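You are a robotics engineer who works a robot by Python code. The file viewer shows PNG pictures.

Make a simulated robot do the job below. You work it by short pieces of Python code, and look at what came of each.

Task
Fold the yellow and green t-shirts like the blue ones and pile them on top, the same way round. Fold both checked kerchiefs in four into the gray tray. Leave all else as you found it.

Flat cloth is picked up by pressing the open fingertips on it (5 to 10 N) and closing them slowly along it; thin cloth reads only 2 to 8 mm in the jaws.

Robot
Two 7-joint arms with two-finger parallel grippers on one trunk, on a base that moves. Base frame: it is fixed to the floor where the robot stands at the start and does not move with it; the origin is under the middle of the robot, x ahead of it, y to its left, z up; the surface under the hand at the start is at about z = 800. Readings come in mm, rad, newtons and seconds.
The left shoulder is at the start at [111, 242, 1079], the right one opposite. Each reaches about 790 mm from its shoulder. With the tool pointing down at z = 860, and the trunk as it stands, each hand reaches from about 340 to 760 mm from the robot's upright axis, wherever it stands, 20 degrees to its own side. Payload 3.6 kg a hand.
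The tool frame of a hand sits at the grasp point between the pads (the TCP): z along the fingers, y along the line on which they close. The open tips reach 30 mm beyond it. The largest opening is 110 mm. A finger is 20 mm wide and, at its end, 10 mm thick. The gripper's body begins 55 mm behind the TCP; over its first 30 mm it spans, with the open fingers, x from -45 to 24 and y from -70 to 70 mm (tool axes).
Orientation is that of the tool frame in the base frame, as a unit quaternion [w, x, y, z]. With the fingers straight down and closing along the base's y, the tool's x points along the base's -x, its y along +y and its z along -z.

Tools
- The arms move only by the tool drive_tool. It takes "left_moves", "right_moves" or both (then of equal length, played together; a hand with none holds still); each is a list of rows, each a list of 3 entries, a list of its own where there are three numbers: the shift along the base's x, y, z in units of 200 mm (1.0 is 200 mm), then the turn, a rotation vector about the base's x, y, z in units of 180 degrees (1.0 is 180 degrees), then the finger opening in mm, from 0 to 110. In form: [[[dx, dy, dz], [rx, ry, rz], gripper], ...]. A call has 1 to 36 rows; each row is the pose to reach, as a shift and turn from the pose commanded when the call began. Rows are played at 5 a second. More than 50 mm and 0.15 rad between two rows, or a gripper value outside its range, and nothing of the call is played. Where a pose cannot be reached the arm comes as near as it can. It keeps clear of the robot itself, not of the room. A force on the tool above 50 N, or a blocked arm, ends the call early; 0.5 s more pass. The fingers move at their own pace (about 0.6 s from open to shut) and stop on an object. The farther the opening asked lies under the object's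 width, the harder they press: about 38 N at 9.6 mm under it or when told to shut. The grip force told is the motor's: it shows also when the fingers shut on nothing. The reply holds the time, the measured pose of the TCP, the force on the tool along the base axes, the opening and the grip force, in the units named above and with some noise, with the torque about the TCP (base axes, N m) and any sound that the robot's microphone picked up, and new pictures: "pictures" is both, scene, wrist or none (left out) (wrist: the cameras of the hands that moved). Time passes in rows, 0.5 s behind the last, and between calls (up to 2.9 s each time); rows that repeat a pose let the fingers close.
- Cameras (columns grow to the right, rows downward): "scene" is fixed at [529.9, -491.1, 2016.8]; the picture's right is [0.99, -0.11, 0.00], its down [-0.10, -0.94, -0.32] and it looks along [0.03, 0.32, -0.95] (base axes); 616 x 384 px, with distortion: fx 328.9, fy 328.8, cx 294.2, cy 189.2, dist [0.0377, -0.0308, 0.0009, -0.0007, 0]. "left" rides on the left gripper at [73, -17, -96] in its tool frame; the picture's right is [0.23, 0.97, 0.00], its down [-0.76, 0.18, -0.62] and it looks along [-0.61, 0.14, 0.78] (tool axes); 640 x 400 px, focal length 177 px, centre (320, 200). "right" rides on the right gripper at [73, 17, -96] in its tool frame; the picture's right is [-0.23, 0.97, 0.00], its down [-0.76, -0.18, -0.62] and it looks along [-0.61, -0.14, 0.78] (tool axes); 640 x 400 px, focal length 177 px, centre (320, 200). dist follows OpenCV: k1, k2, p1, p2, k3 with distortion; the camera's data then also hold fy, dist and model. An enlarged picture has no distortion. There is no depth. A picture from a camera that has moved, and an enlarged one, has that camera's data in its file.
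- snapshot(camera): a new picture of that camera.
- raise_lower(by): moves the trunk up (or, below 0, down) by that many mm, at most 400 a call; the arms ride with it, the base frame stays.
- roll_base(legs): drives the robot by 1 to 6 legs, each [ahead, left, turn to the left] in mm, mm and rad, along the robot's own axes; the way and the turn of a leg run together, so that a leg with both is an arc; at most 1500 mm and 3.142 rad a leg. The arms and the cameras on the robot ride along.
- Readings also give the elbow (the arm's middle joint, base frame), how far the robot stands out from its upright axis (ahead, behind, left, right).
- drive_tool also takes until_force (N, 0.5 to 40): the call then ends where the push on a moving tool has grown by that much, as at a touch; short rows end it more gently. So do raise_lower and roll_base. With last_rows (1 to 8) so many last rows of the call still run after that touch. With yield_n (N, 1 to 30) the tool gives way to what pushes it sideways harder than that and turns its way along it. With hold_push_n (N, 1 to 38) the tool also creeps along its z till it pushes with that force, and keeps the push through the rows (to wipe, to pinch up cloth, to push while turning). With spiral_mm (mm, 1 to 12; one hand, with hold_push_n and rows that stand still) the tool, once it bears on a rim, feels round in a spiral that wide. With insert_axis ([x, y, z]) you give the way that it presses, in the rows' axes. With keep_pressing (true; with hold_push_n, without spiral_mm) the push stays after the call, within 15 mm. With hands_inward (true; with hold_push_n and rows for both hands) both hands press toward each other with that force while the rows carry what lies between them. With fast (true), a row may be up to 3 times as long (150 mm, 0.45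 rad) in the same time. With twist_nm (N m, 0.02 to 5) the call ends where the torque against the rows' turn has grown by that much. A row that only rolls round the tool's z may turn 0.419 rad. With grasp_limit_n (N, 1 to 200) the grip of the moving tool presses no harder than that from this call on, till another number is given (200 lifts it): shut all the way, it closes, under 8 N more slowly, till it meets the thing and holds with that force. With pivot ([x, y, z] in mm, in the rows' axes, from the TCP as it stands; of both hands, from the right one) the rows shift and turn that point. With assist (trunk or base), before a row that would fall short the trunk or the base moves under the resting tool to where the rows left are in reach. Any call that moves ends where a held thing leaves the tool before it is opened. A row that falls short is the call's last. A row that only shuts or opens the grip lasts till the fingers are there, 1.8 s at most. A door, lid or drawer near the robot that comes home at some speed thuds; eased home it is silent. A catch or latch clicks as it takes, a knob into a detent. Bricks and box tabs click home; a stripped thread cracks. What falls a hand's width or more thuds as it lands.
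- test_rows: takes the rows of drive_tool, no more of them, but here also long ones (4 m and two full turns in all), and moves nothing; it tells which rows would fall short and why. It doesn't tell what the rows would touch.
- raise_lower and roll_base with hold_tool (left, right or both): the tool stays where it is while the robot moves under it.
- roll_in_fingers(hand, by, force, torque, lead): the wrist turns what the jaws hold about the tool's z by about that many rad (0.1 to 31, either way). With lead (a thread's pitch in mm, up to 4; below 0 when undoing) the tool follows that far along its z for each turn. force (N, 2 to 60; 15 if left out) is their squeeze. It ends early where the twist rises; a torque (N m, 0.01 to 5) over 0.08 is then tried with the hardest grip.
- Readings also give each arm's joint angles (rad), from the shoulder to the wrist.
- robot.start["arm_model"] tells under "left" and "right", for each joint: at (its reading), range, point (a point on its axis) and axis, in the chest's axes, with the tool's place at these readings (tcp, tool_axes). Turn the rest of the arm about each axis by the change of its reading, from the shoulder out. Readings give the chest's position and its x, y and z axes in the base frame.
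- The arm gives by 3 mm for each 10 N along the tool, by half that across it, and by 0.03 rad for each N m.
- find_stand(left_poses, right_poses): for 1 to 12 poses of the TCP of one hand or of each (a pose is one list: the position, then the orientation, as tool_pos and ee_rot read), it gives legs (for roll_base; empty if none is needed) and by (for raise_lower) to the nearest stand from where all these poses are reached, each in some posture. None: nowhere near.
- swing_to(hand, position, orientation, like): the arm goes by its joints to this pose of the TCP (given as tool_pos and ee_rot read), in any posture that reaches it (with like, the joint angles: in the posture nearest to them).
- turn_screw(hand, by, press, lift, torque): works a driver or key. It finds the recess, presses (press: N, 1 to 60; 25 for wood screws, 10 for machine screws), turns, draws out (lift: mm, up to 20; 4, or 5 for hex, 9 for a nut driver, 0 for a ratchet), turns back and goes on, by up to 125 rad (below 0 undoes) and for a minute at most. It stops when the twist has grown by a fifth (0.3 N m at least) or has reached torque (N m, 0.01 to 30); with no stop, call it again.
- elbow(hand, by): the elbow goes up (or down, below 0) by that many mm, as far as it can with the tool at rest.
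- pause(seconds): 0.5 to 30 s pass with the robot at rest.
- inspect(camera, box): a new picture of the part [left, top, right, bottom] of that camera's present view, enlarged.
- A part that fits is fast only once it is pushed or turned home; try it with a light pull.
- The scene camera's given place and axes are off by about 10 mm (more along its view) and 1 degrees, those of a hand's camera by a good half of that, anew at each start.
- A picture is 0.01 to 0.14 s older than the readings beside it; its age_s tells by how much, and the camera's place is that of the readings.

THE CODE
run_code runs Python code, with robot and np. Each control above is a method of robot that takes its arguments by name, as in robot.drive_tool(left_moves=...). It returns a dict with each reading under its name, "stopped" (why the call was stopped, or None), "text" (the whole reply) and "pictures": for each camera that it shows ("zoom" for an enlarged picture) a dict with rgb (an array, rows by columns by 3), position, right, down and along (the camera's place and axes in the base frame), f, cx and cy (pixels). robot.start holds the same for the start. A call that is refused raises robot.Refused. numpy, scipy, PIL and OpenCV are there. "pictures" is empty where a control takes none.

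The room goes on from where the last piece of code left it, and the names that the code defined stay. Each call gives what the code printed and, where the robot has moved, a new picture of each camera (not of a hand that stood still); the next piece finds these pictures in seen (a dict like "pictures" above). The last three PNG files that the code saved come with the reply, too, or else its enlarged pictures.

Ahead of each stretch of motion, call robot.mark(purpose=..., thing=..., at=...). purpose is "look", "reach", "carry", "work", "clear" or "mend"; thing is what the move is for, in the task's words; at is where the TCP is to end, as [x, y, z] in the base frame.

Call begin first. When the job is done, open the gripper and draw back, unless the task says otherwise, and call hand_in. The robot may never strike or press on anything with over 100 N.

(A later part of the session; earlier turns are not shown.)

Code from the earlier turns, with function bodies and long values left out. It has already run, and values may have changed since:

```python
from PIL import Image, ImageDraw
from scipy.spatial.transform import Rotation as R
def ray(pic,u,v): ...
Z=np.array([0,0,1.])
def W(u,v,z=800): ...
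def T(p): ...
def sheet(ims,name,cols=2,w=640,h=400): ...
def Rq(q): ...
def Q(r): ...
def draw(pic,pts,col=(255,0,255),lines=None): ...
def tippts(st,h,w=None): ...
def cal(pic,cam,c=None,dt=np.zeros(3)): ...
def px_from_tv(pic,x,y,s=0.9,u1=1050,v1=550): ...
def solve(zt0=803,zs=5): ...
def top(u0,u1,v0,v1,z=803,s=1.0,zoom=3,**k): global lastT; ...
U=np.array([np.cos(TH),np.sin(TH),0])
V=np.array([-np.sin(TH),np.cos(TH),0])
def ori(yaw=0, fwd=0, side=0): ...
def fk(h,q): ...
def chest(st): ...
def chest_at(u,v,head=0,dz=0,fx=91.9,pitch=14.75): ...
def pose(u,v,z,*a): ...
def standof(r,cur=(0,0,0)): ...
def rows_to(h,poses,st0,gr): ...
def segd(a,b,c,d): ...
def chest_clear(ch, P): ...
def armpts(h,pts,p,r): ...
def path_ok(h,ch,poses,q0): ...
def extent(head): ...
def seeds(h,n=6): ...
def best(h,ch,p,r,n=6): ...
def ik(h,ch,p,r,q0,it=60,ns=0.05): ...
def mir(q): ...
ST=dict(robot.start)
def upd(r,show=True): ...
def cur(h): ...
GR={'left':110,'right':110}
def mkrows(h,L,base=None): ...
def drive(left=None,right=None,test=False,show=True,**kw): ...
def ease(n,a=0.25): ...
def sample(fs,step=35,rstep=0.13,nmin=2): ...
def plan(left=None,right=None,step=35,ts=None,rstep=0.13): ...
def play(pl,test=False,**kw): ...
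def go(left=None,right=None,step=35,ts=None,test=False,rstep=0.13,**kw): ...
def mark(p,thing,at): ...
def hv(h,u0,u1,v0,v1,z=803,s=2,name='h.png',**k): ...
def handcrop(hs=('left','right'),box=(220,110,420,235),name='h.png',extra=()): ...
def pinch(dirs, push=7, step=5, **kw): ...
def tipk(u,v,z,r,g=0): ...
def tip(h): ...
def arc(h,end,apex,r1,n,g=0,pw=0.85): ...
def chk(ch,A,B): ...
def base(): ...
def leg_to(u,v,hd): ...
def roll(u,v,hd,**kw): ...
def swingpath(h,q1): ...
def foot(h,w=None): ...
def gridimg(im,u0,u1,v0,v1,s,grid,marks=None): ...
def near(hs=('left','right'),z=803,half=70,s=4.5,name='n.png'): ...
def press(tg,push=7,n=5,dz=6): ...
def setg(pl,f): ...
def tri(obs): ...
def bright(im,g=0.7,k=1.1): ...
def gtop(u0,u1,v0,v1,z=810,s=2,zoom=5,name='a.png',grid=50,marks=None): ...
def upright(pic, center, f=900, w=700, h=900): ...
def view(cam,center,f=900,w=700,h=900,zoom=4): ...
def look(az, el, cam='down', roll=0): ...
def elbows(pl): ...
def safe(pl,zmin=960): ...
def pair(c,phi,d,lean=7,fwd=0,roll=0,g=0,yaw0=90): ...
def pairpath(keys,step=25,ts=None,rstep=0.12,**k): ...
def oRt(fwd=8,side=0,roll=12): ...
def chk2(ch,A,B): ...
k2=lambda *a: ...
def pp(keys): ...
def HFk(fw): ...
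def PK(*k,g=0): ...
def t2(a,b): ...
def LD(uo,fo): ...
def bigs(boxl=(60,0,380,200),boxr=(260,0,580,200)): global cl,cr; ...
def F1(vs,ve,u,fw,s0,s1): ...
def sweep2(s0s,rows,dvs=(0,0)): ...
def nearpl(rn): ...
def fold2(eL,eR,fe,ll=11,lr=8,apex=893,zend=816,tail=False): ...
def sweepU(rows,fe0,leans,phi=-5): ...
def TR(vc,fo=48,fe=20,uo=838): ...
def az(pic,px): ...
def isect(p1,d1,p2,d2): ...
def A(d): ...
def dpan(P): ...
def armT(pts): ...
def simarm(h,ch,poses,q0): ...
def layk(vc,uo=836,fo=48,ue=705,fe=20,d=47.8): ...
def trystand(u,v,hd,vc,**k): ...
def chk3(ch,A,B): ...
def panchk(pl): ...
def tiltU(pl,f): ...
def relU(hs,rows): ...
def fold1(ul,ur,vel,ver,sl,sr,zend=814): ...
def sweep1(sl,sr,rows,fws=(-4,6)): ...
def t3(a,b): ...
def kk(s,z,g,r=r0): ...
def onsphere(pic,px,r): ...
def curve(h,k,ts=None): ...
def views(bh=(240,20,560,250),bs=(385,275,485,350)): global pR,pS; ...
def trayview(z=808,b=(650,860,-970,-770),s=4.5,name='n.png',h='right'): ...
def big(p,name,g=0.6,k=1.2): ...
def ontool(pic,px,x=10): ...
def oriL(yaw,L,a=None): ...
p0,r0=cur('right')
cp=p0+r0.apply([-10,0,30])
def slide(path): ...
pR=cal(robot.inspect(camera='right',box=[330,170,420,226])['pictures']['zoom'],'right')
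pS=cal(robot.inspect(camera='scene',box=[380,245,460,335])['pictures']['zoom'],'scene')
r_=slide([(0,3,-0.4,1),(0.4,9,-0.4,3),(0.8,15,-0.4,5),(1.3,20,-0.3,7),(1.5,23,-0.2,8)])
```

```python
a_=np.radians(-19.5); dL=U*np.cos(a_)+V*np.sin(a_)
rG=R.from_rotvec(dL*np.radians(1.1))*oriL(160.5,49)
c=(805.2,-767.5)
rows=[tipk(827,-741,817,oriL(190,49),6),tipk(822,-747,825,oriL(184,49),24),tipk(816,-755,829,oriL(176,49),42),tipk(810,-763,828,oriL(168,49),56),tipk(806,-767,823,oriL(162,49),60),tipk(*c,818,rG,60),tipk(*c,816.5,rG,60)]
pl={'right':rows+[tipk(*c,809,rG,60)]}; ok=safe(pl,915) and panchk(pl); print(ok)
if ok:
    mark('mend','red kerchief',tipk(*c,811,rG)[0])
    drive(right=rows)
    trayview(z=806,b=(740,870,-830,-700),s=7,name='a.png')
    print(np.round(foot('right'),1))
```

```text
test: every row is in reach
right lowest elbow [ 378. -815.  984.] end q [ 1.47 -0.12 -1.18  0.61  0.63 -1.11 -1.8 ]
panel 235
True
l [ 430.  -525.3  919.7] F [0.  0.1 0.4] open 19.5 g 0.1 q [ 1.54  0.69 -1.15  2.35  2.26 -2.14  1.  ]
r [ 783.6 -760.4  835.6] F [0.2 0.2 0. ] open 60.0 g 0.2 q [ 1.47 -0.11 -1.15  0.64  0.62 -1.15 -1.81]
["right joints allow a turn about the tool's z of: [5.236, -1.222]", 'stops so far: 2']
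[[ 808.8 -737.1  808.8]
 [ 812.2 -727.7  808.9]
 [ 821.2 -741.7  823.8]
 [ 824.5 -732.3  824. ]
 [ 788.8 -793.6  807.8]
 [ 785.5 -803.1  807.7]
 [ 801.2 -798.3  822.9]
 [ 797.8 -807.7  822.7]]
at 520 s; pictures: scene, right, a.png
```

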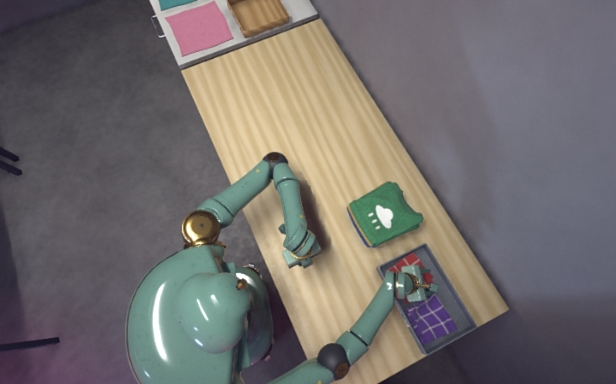

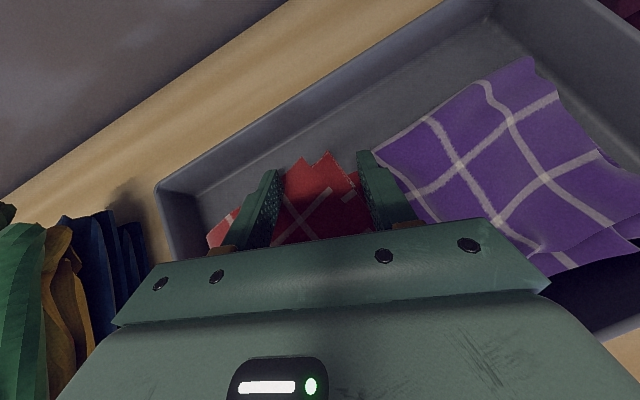

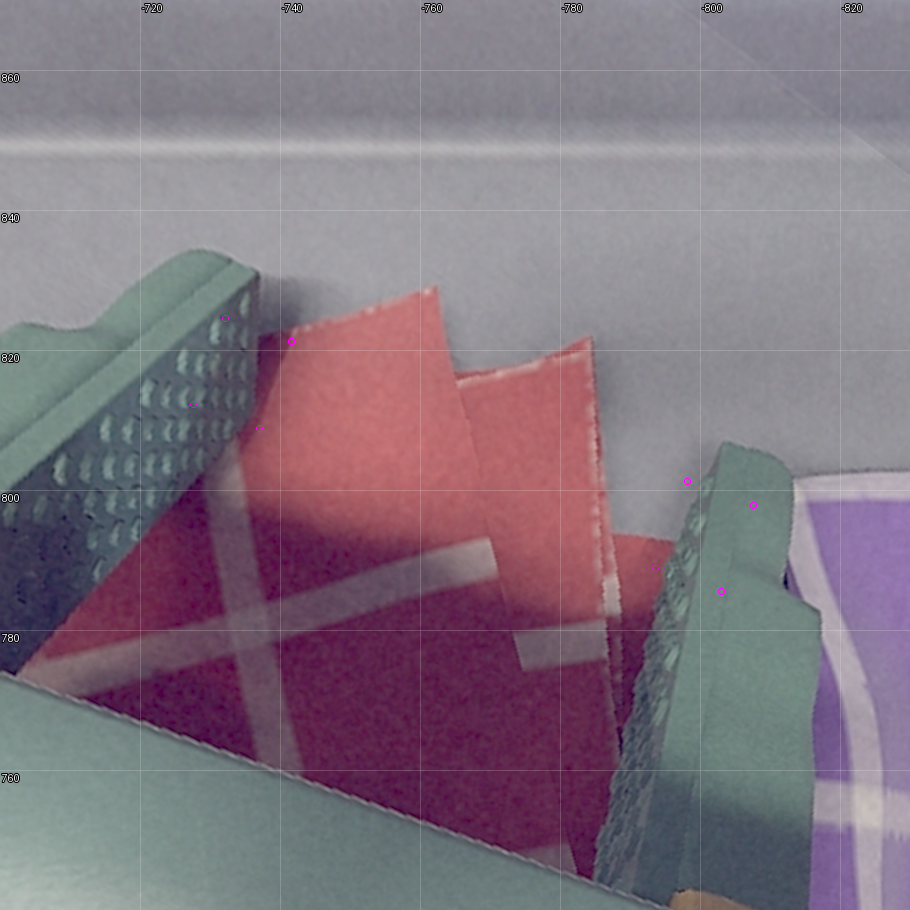

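```python
m0=np.array(ST['right_moment']); f0=np.array(ST['right_ft_force'])
c=(805.2,-766.7)
rows=[tipk(*c,z,rG,60) for z in np.arange(814.5,805.4,-0.9)]
r_=drive(right=rows,until_force=6)
def bal(r_):
    F=np.array(r_['right_ft_force'])-f0; M=np.array(r_['right_moment'])-m0
    p,r=cur('right'); c_=r.apply([-10,0,30])/1000; Mc=M-np.cross(c_,F)
    print('F',F.round(1),'M',M.round(3),'load centre to the left (mm)',round(1000*(Mc@dL)/F[2],1))
bal(r_); print(tip('right'))
trayview(z=806,b=(740,870,-830,-700),s=7,name='a.png')
```

```text
STOPPED: stopped in row 9 (right hand): the force on the tool changed by as much as was asked; the commanded pose now lies on the row's line, as far along as the tool got
l [ 429.7 -525.2  919.7] F [0.  0.1 0.6] open 19.5 g 0.1 q [ 1.54  0.69 -1.15  2.35  2.26 -2.14  1.  ]
r [ 783.7 -759.4  831.4] F [0.1 0.2 2.9] open 60.0 g 0.0 q [ 1.46 -0.11 -1.15  0.64  0.61 -1.13 -1.8 ]
["right joints allow a turn about the tool's z of: [5.236, -1.222]", 'stops so far: 2', "stopped in row 9 (right hand): the force on the tool changed by as much as was asked; the commanded pose now lies on the row's line, as far along as the tool got"]
F [-0.1  0.   2.9] M [ 0.01 -0.03  0.01] load centre to the left (mm) 2.8
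[ 805.257 -766.438  811.794]
at 522 s; pictures: scene, right, a.png
```

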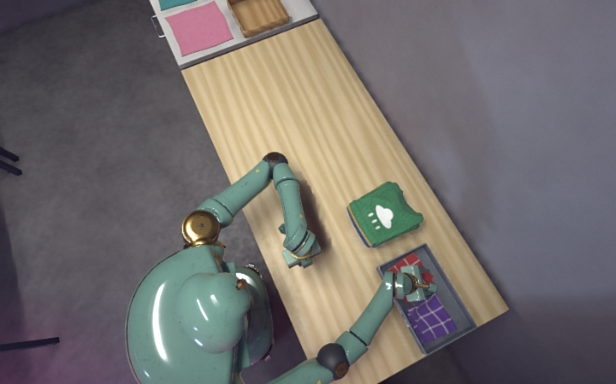

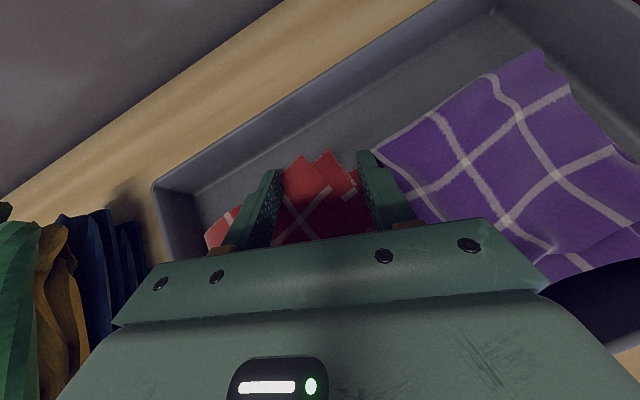

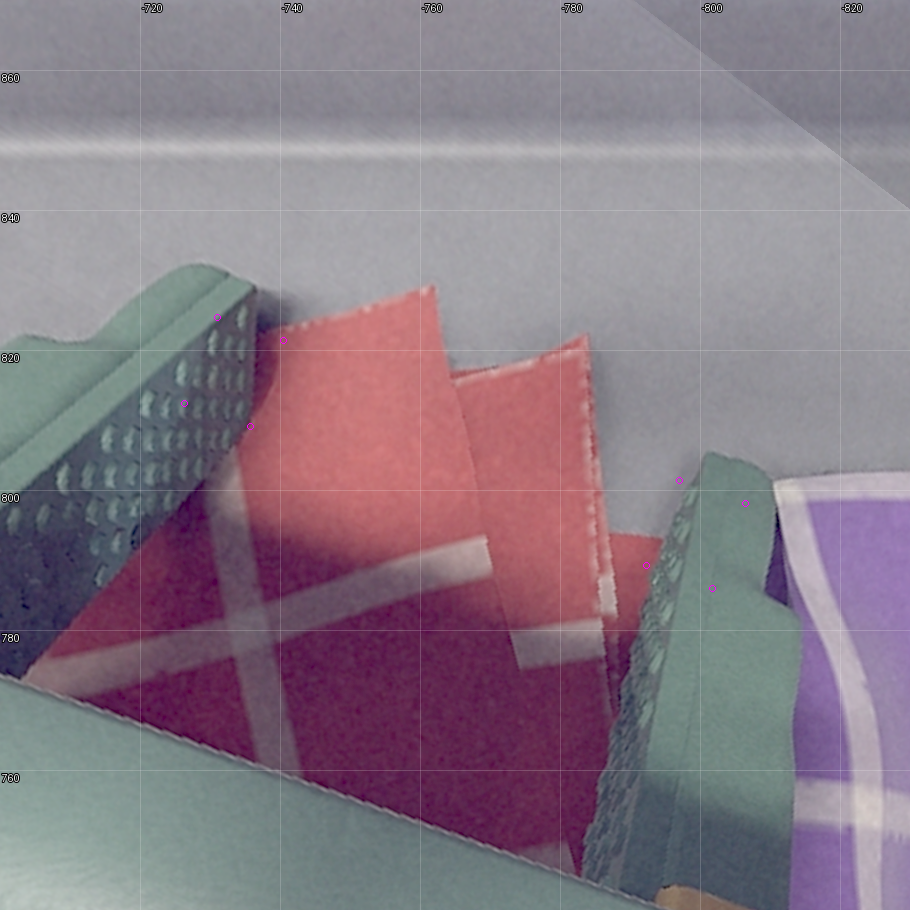

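```python
y=rG.apply([0,1,0]); y=y*np.sign(y@V); y[2]=0
p,r=cur('right'); piv=[float(x) for x in r.apply([-10,0,30])]
mv=[[list(map(float,(-Z*0.8)/200)),[0,0,0],60]]
for g in (56,52,48,44,40,36):
    s=(60-g)/24
    mv.append([list(map(float,(-y*4*s-Z*0.8)/200)),list(map(float,dL*0.45*s/180)),g])
mark('mend','red kerchief',p-y*4)
r_=upd(robot.drive_tool(right_moves=mv,pivot=piv),True); GR['right']=36
bal(r_)
trayview(z=806,b=(740,870,-830,-700),s=7,name='a.png')
gtop(630,900,-990,-620,z=808,s=3,zoom=6,name='c.png',grid=20)
```

```text
l [ 429.7 -525.1  919.8] F [-0.  -0.1  0.3] open 19.5 g 0.0 q [ 1.54  0.69 -1.15  2.35  2.26 -2.14  1.  ]
r [ 782.3 -762.3  831.3] F [0.6 0.6 3.8] open 36.2 g 0.8 q [ 1.46 -0.09 -1.15  0.67  0.61 -1.14 -1.79]
["right joints allow a turn about the tool's z of: [5.236, -1.396]", 'stops so far: 2']
F [0.3 0.6 3.8] M [ 0.08 -0.05  0.01] load centre to the left (mm) 16.0
at 524 s; pictures: scene, right, a.png, c.png
```

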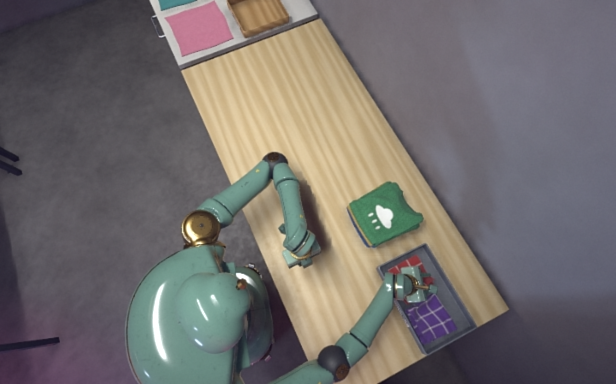

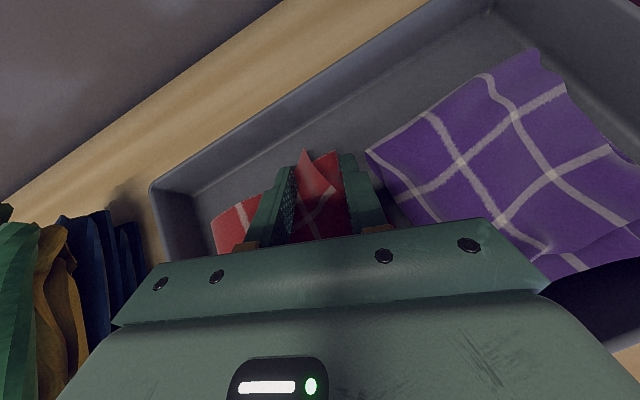

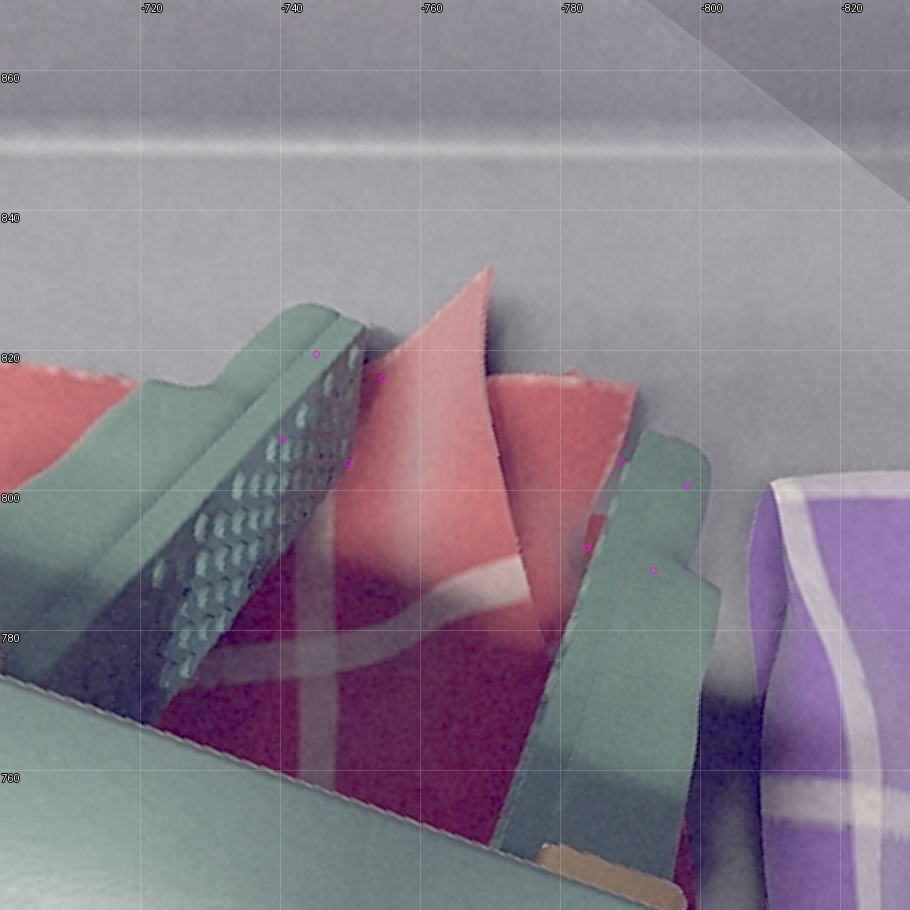

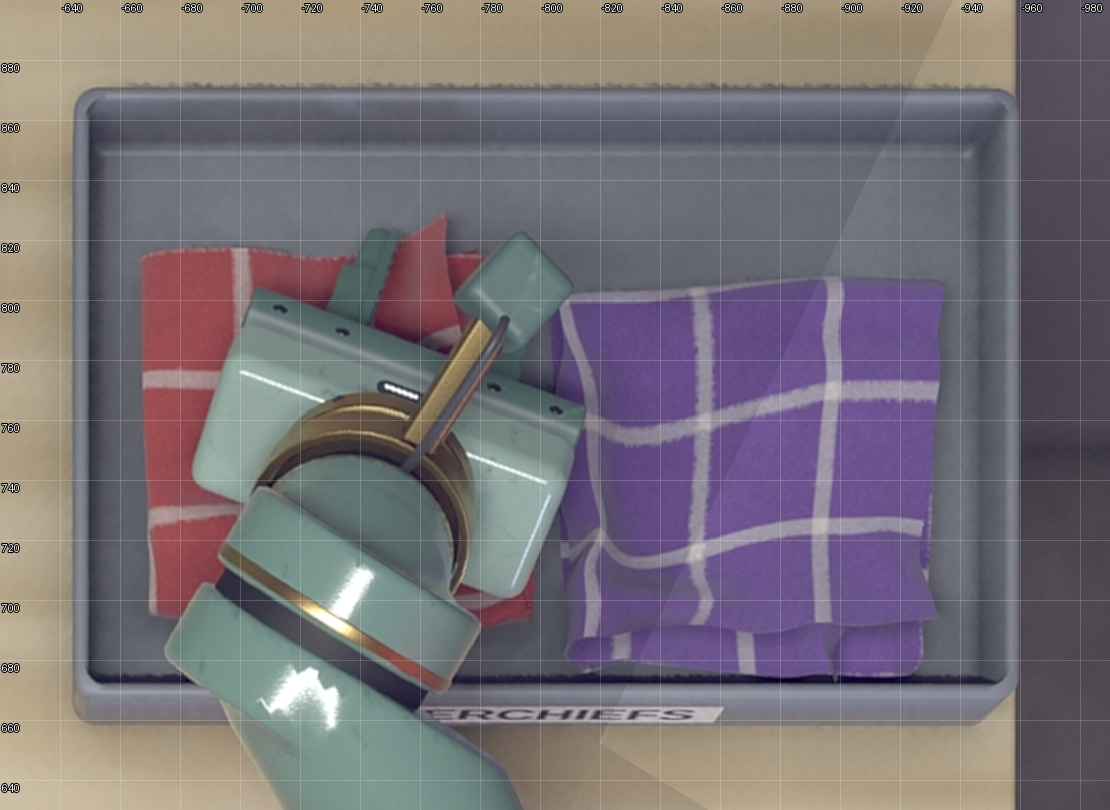

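```python
t=tip('right'); r=cur('right')[1]
rows=[tipk(t[0],t[1]-0.5,t[2]+3,r,38),tipk(t[0]-0.5,t[1]-3,t[2]+8,r,44),tipk(t[0]-1,t[1]-4,t[2]+18,r,48),tipk(t[0]-4,t[1]-4,t[2]+34,r,50)]
mark('clear','red kerchief',rows[-1][0])
drive(right=rows)
trayview(z=806,b=(740,870,-830,-700),s=7,name='a.png')
gtop(630,900,-990,-620,z=808,s=3,zoom=6,name='c.png',grid=20)
```

```text
l [ 430.  -525.3  919.6] F [0.2 0.  0.3] open 19.5 g 0.0 q [ 1.54  0.69 -1.15  2.35  2.26 -2.14  1.  ]
r [ 778.5 -768.1  864.4] F [0.  0.  0.1] open 50.8 g 0.0 q [ 1.47 -0.04 -1.1   0.8   0.67 -1.27 -1.78]
["right joints allow a turn about the tool's z of: [5.236, -1.396]", 'stops so far: 2']
at 525 s; pictures: scene, right, a.png, c.png
```

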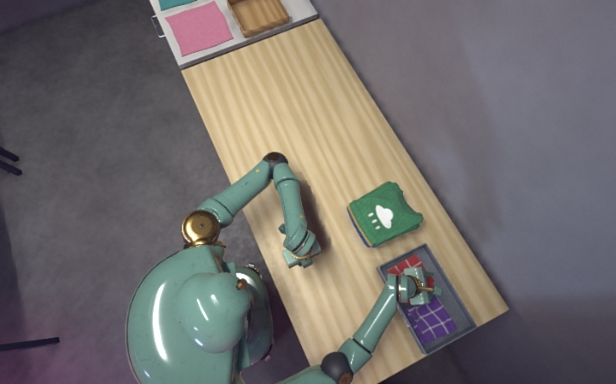

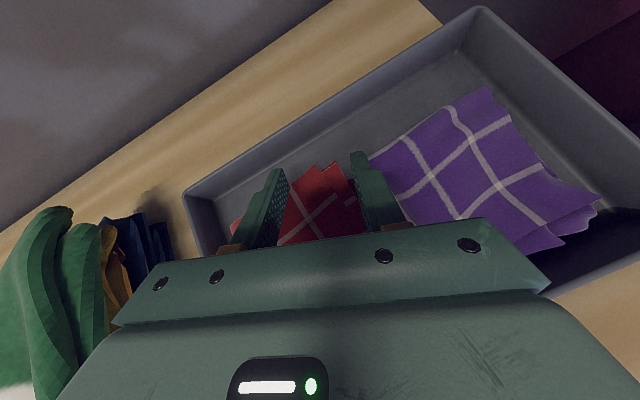

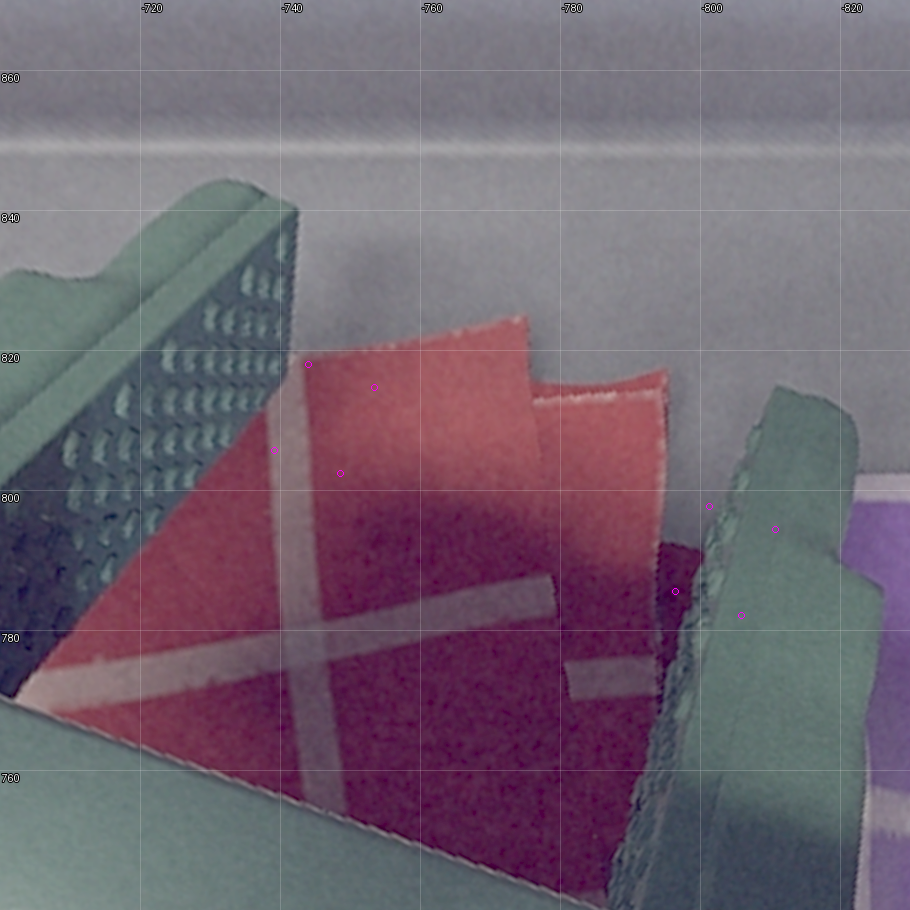

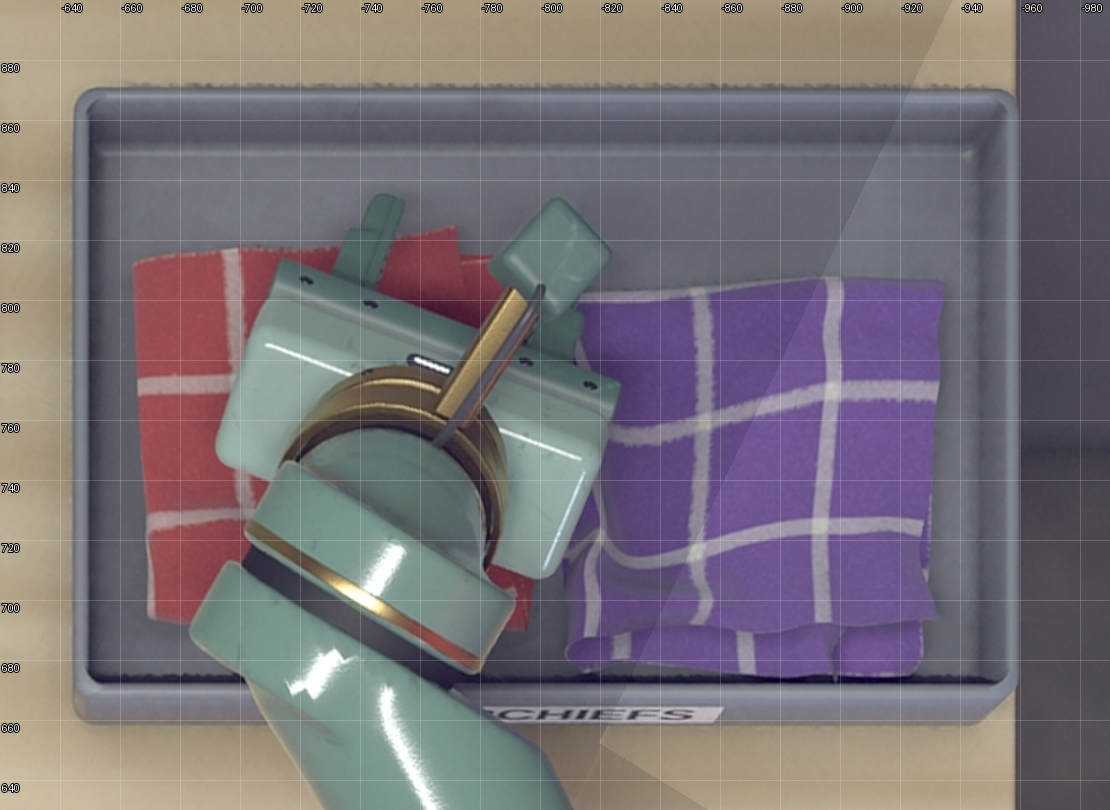

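```python
tl=tip('left'); rl=cur('left')[1]
pl=plan(right=[tipk(765,-770,890,oriL(158,44),60),tipk(630,-765,945,ori(145,25,-5),85),tipk(510,-760,955,ori(135,10,0),100)],
        left=[tipk(tl[0],tl[1]+4,tl[2]+8,rl,40),tipk(tl[0],tl[1]+25,tl[2]+35,rl,75),tipk(tl[0],tl[1]+45,tl[2]+55,rl,100)],step=40)
ok=safe(pl,915) and panchk(pl); print(len(pl['right']),ok)
if ok:
    mark('clear','kerchiefs',pl['right'][-1][0])
    play(pl)
    gtop(630,900,-990,-620,z=808,s=3,zoom=6,name='c.png',grid=20)
    gtop(600,950,-660,-330,z=890,s=2.6,zoom=5,name='a.png',grid=50)
```

```text
test: every row is in reach
left lowest elbow [ 473. -220. 1020.] end q [ 1.68  0.85 -1.08  2.39  2.51 -2.16  0.96]
right lowest elbow [ 360. -875.  957.] end q [ 1.63  0.42 -1.02  1.86  2.43 -2.63 -0.2 ]
panel 152
10 True
l [ 429.9 -480.6  974.7] F [ 0.1 -0.1  0. ] open 99.5 g 0.0 q [ 1.69  0.85 -1.08  2.39  2.5  -2.15  0.95]
r [ 504.9 -759.8  984.4] F [ 0.1 -0.3  0.1] open 100.8 g 0.1 q [ 1.72  0.47 -1.14  1.86  2.34 -2.42 -0.34]
["left joints allow a turn about the tool's z of: [4.363, -2.967]", "right joints allow a turn about the tool's z of: [4.363, -2.967]", 'stops so far: 2']
at 528 s; pictures: scene, right, left, c.png, a.png
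```

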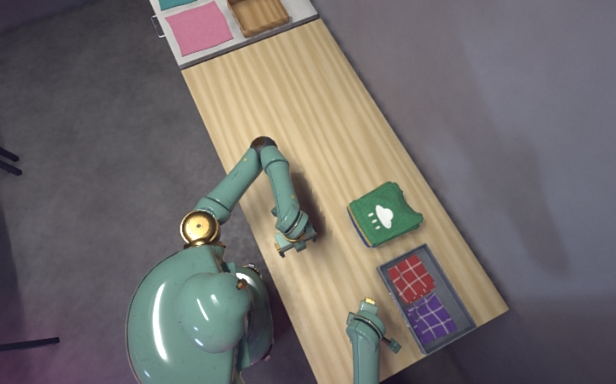

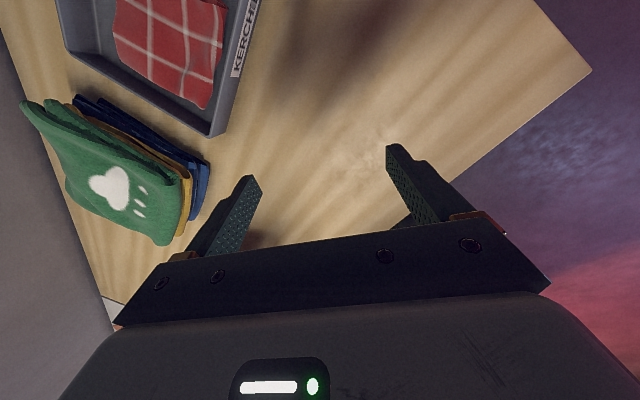

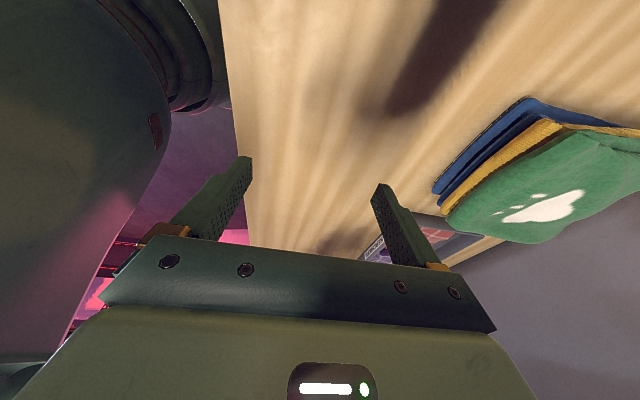

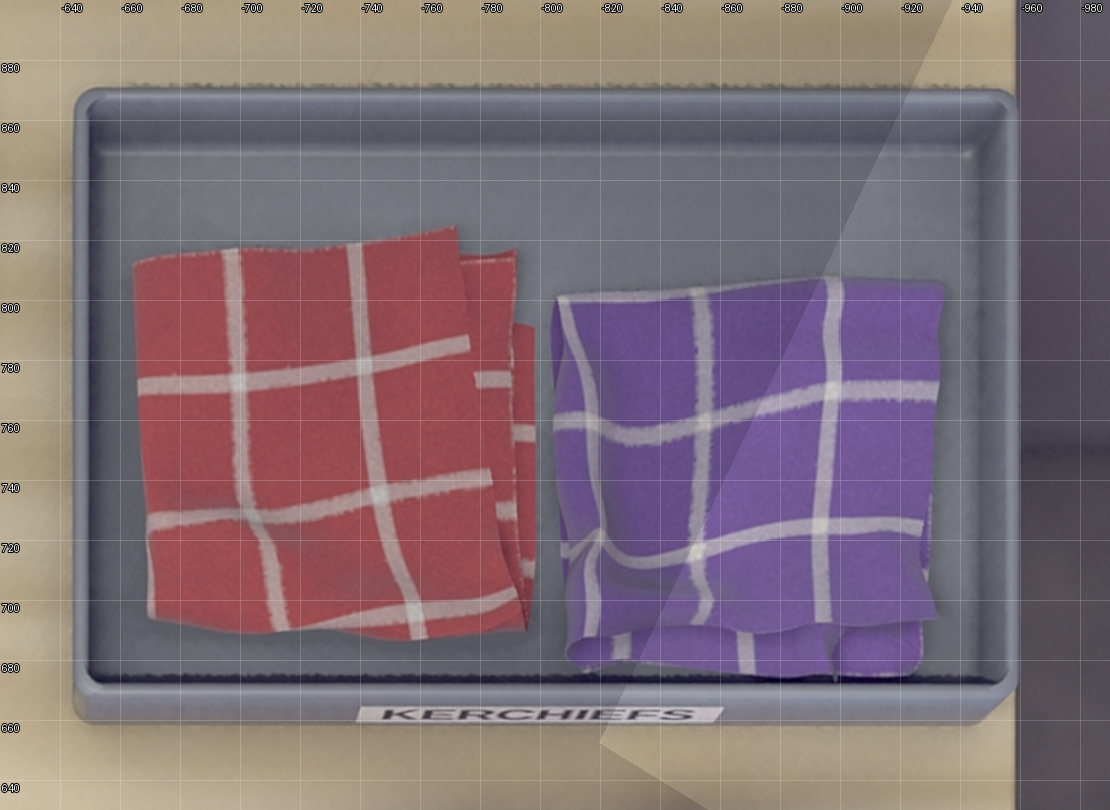

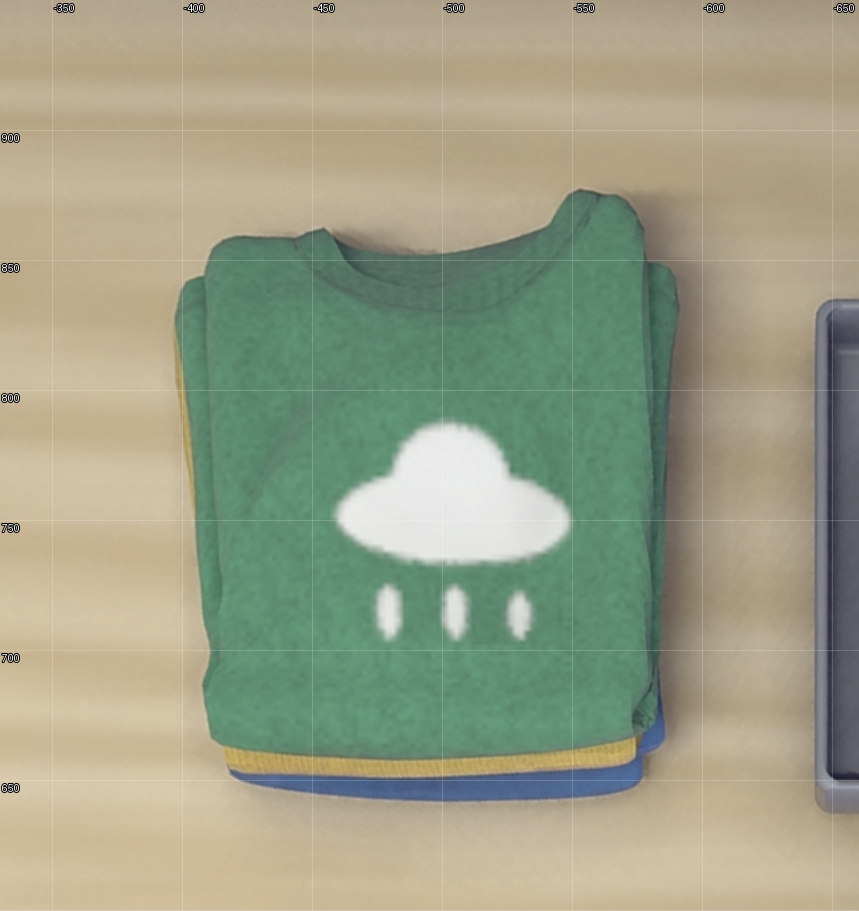

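```python
a=robot.start['pictures']['scene']['rgb']; b=robot.snapshot(camera='scene')['pictures']['scene']['rgb']
d=np.clip(np.abs(a.astype(float)-b*(a.mean()/b.mean())).max(2)*3,0,255).astype(np.uint8)
im=np.vstack([np.hstack([a,b]),np.hstack([np.dstack([d]*3),((a.astype(int)+b)//2).astype(np.uint8)])])
Image.fromarray(im).resize((int(im.shape[1]*1.3),int(im.shape[0]*1.3)),Image.LANCZOS).save('cmp.png')
pS=robot.inspect(camera='scene',box=[335,170,495,365])['pictures']['zoom']; big(pS,'s.png',0.8,1.0)
pR=robot.inspect(camera='right',box=[0,0,300,260])['pictures']['zoom']; big(pR,'h.png',0.6,1.2)
```

```text
s.png (385, 616, 3)
h.png (400, 640, 3)
at 528 s; pictures: cmp.png, s.png, h.png
```

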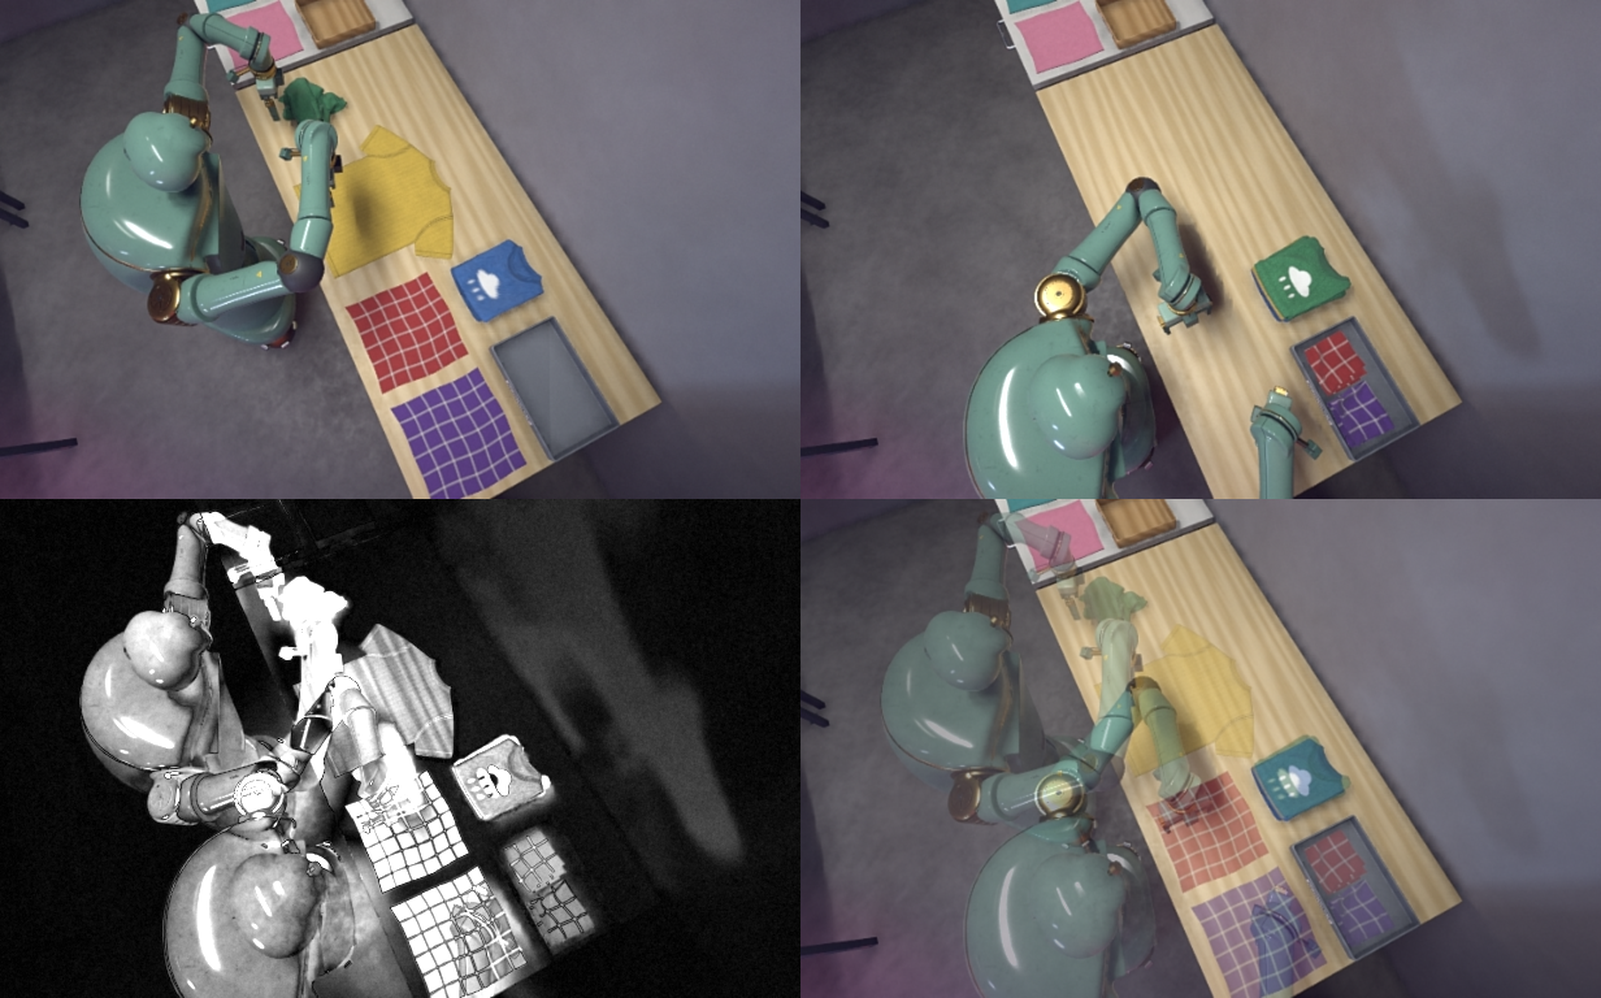

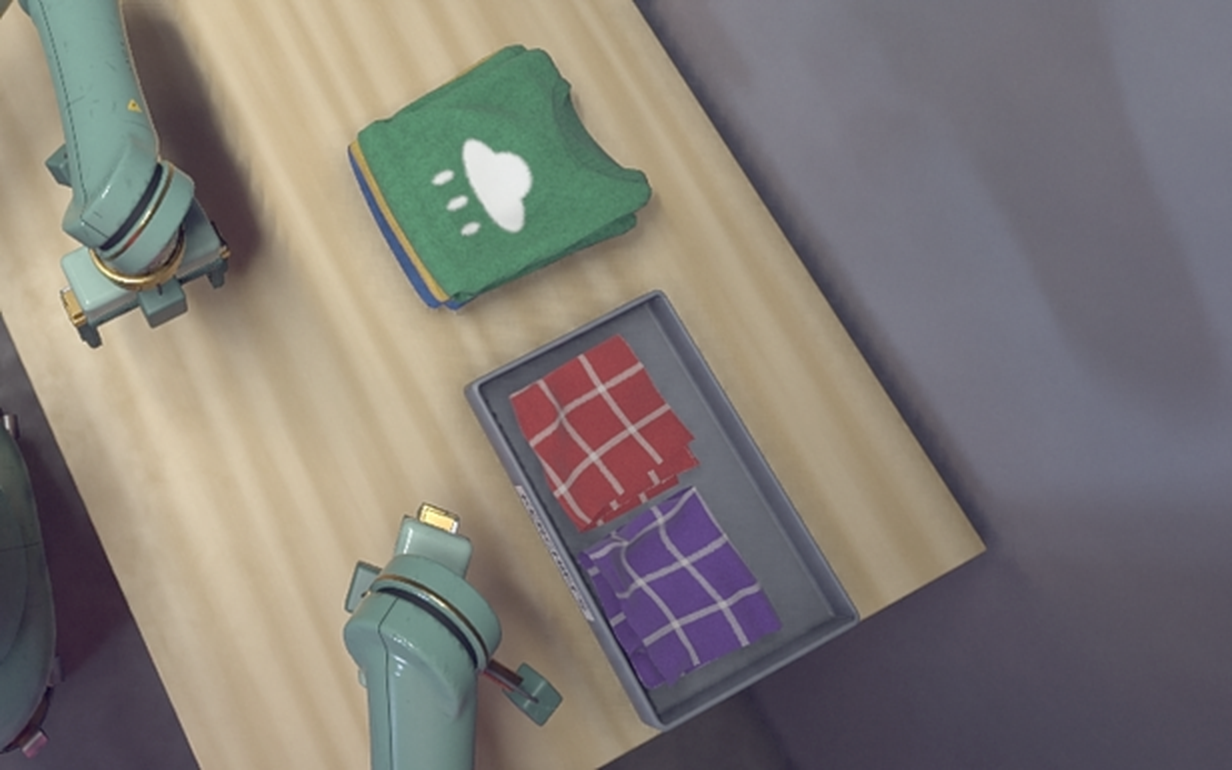

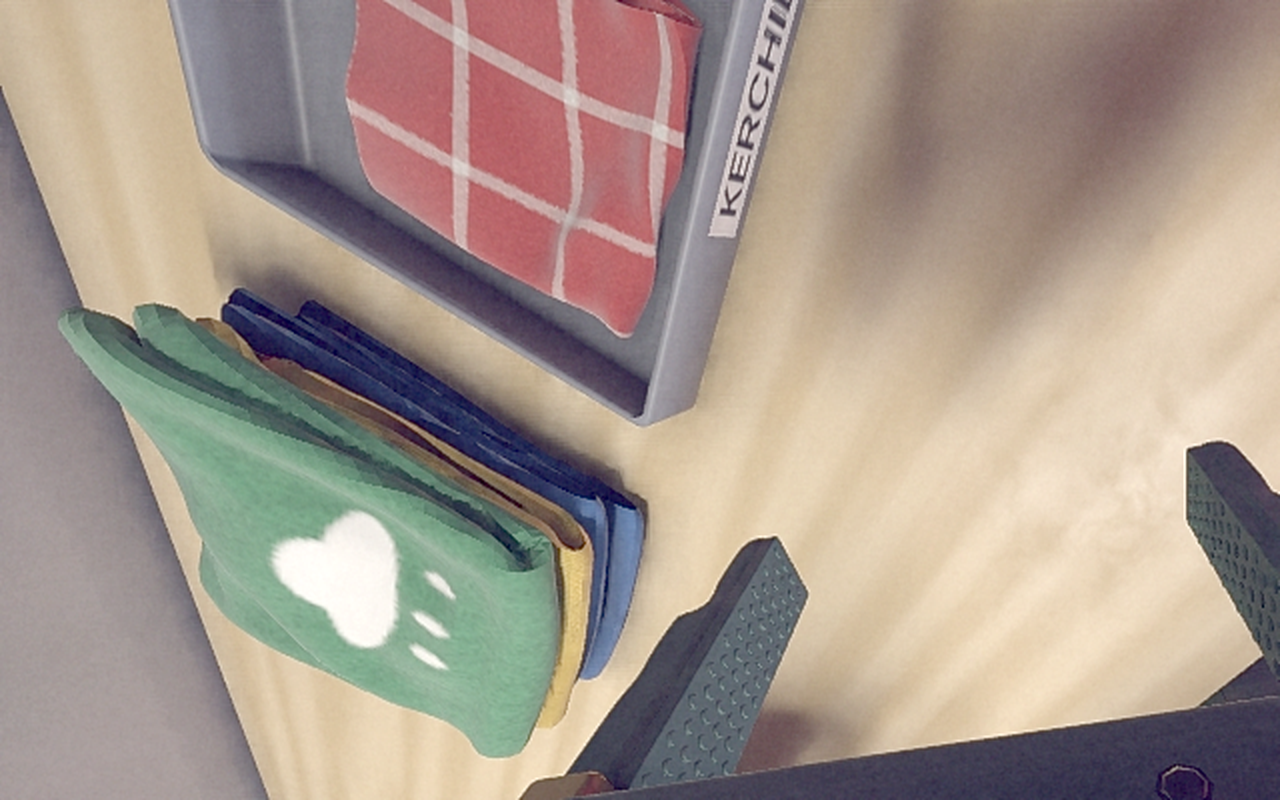

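Request:
hand_in()

```text
Handed in.
```

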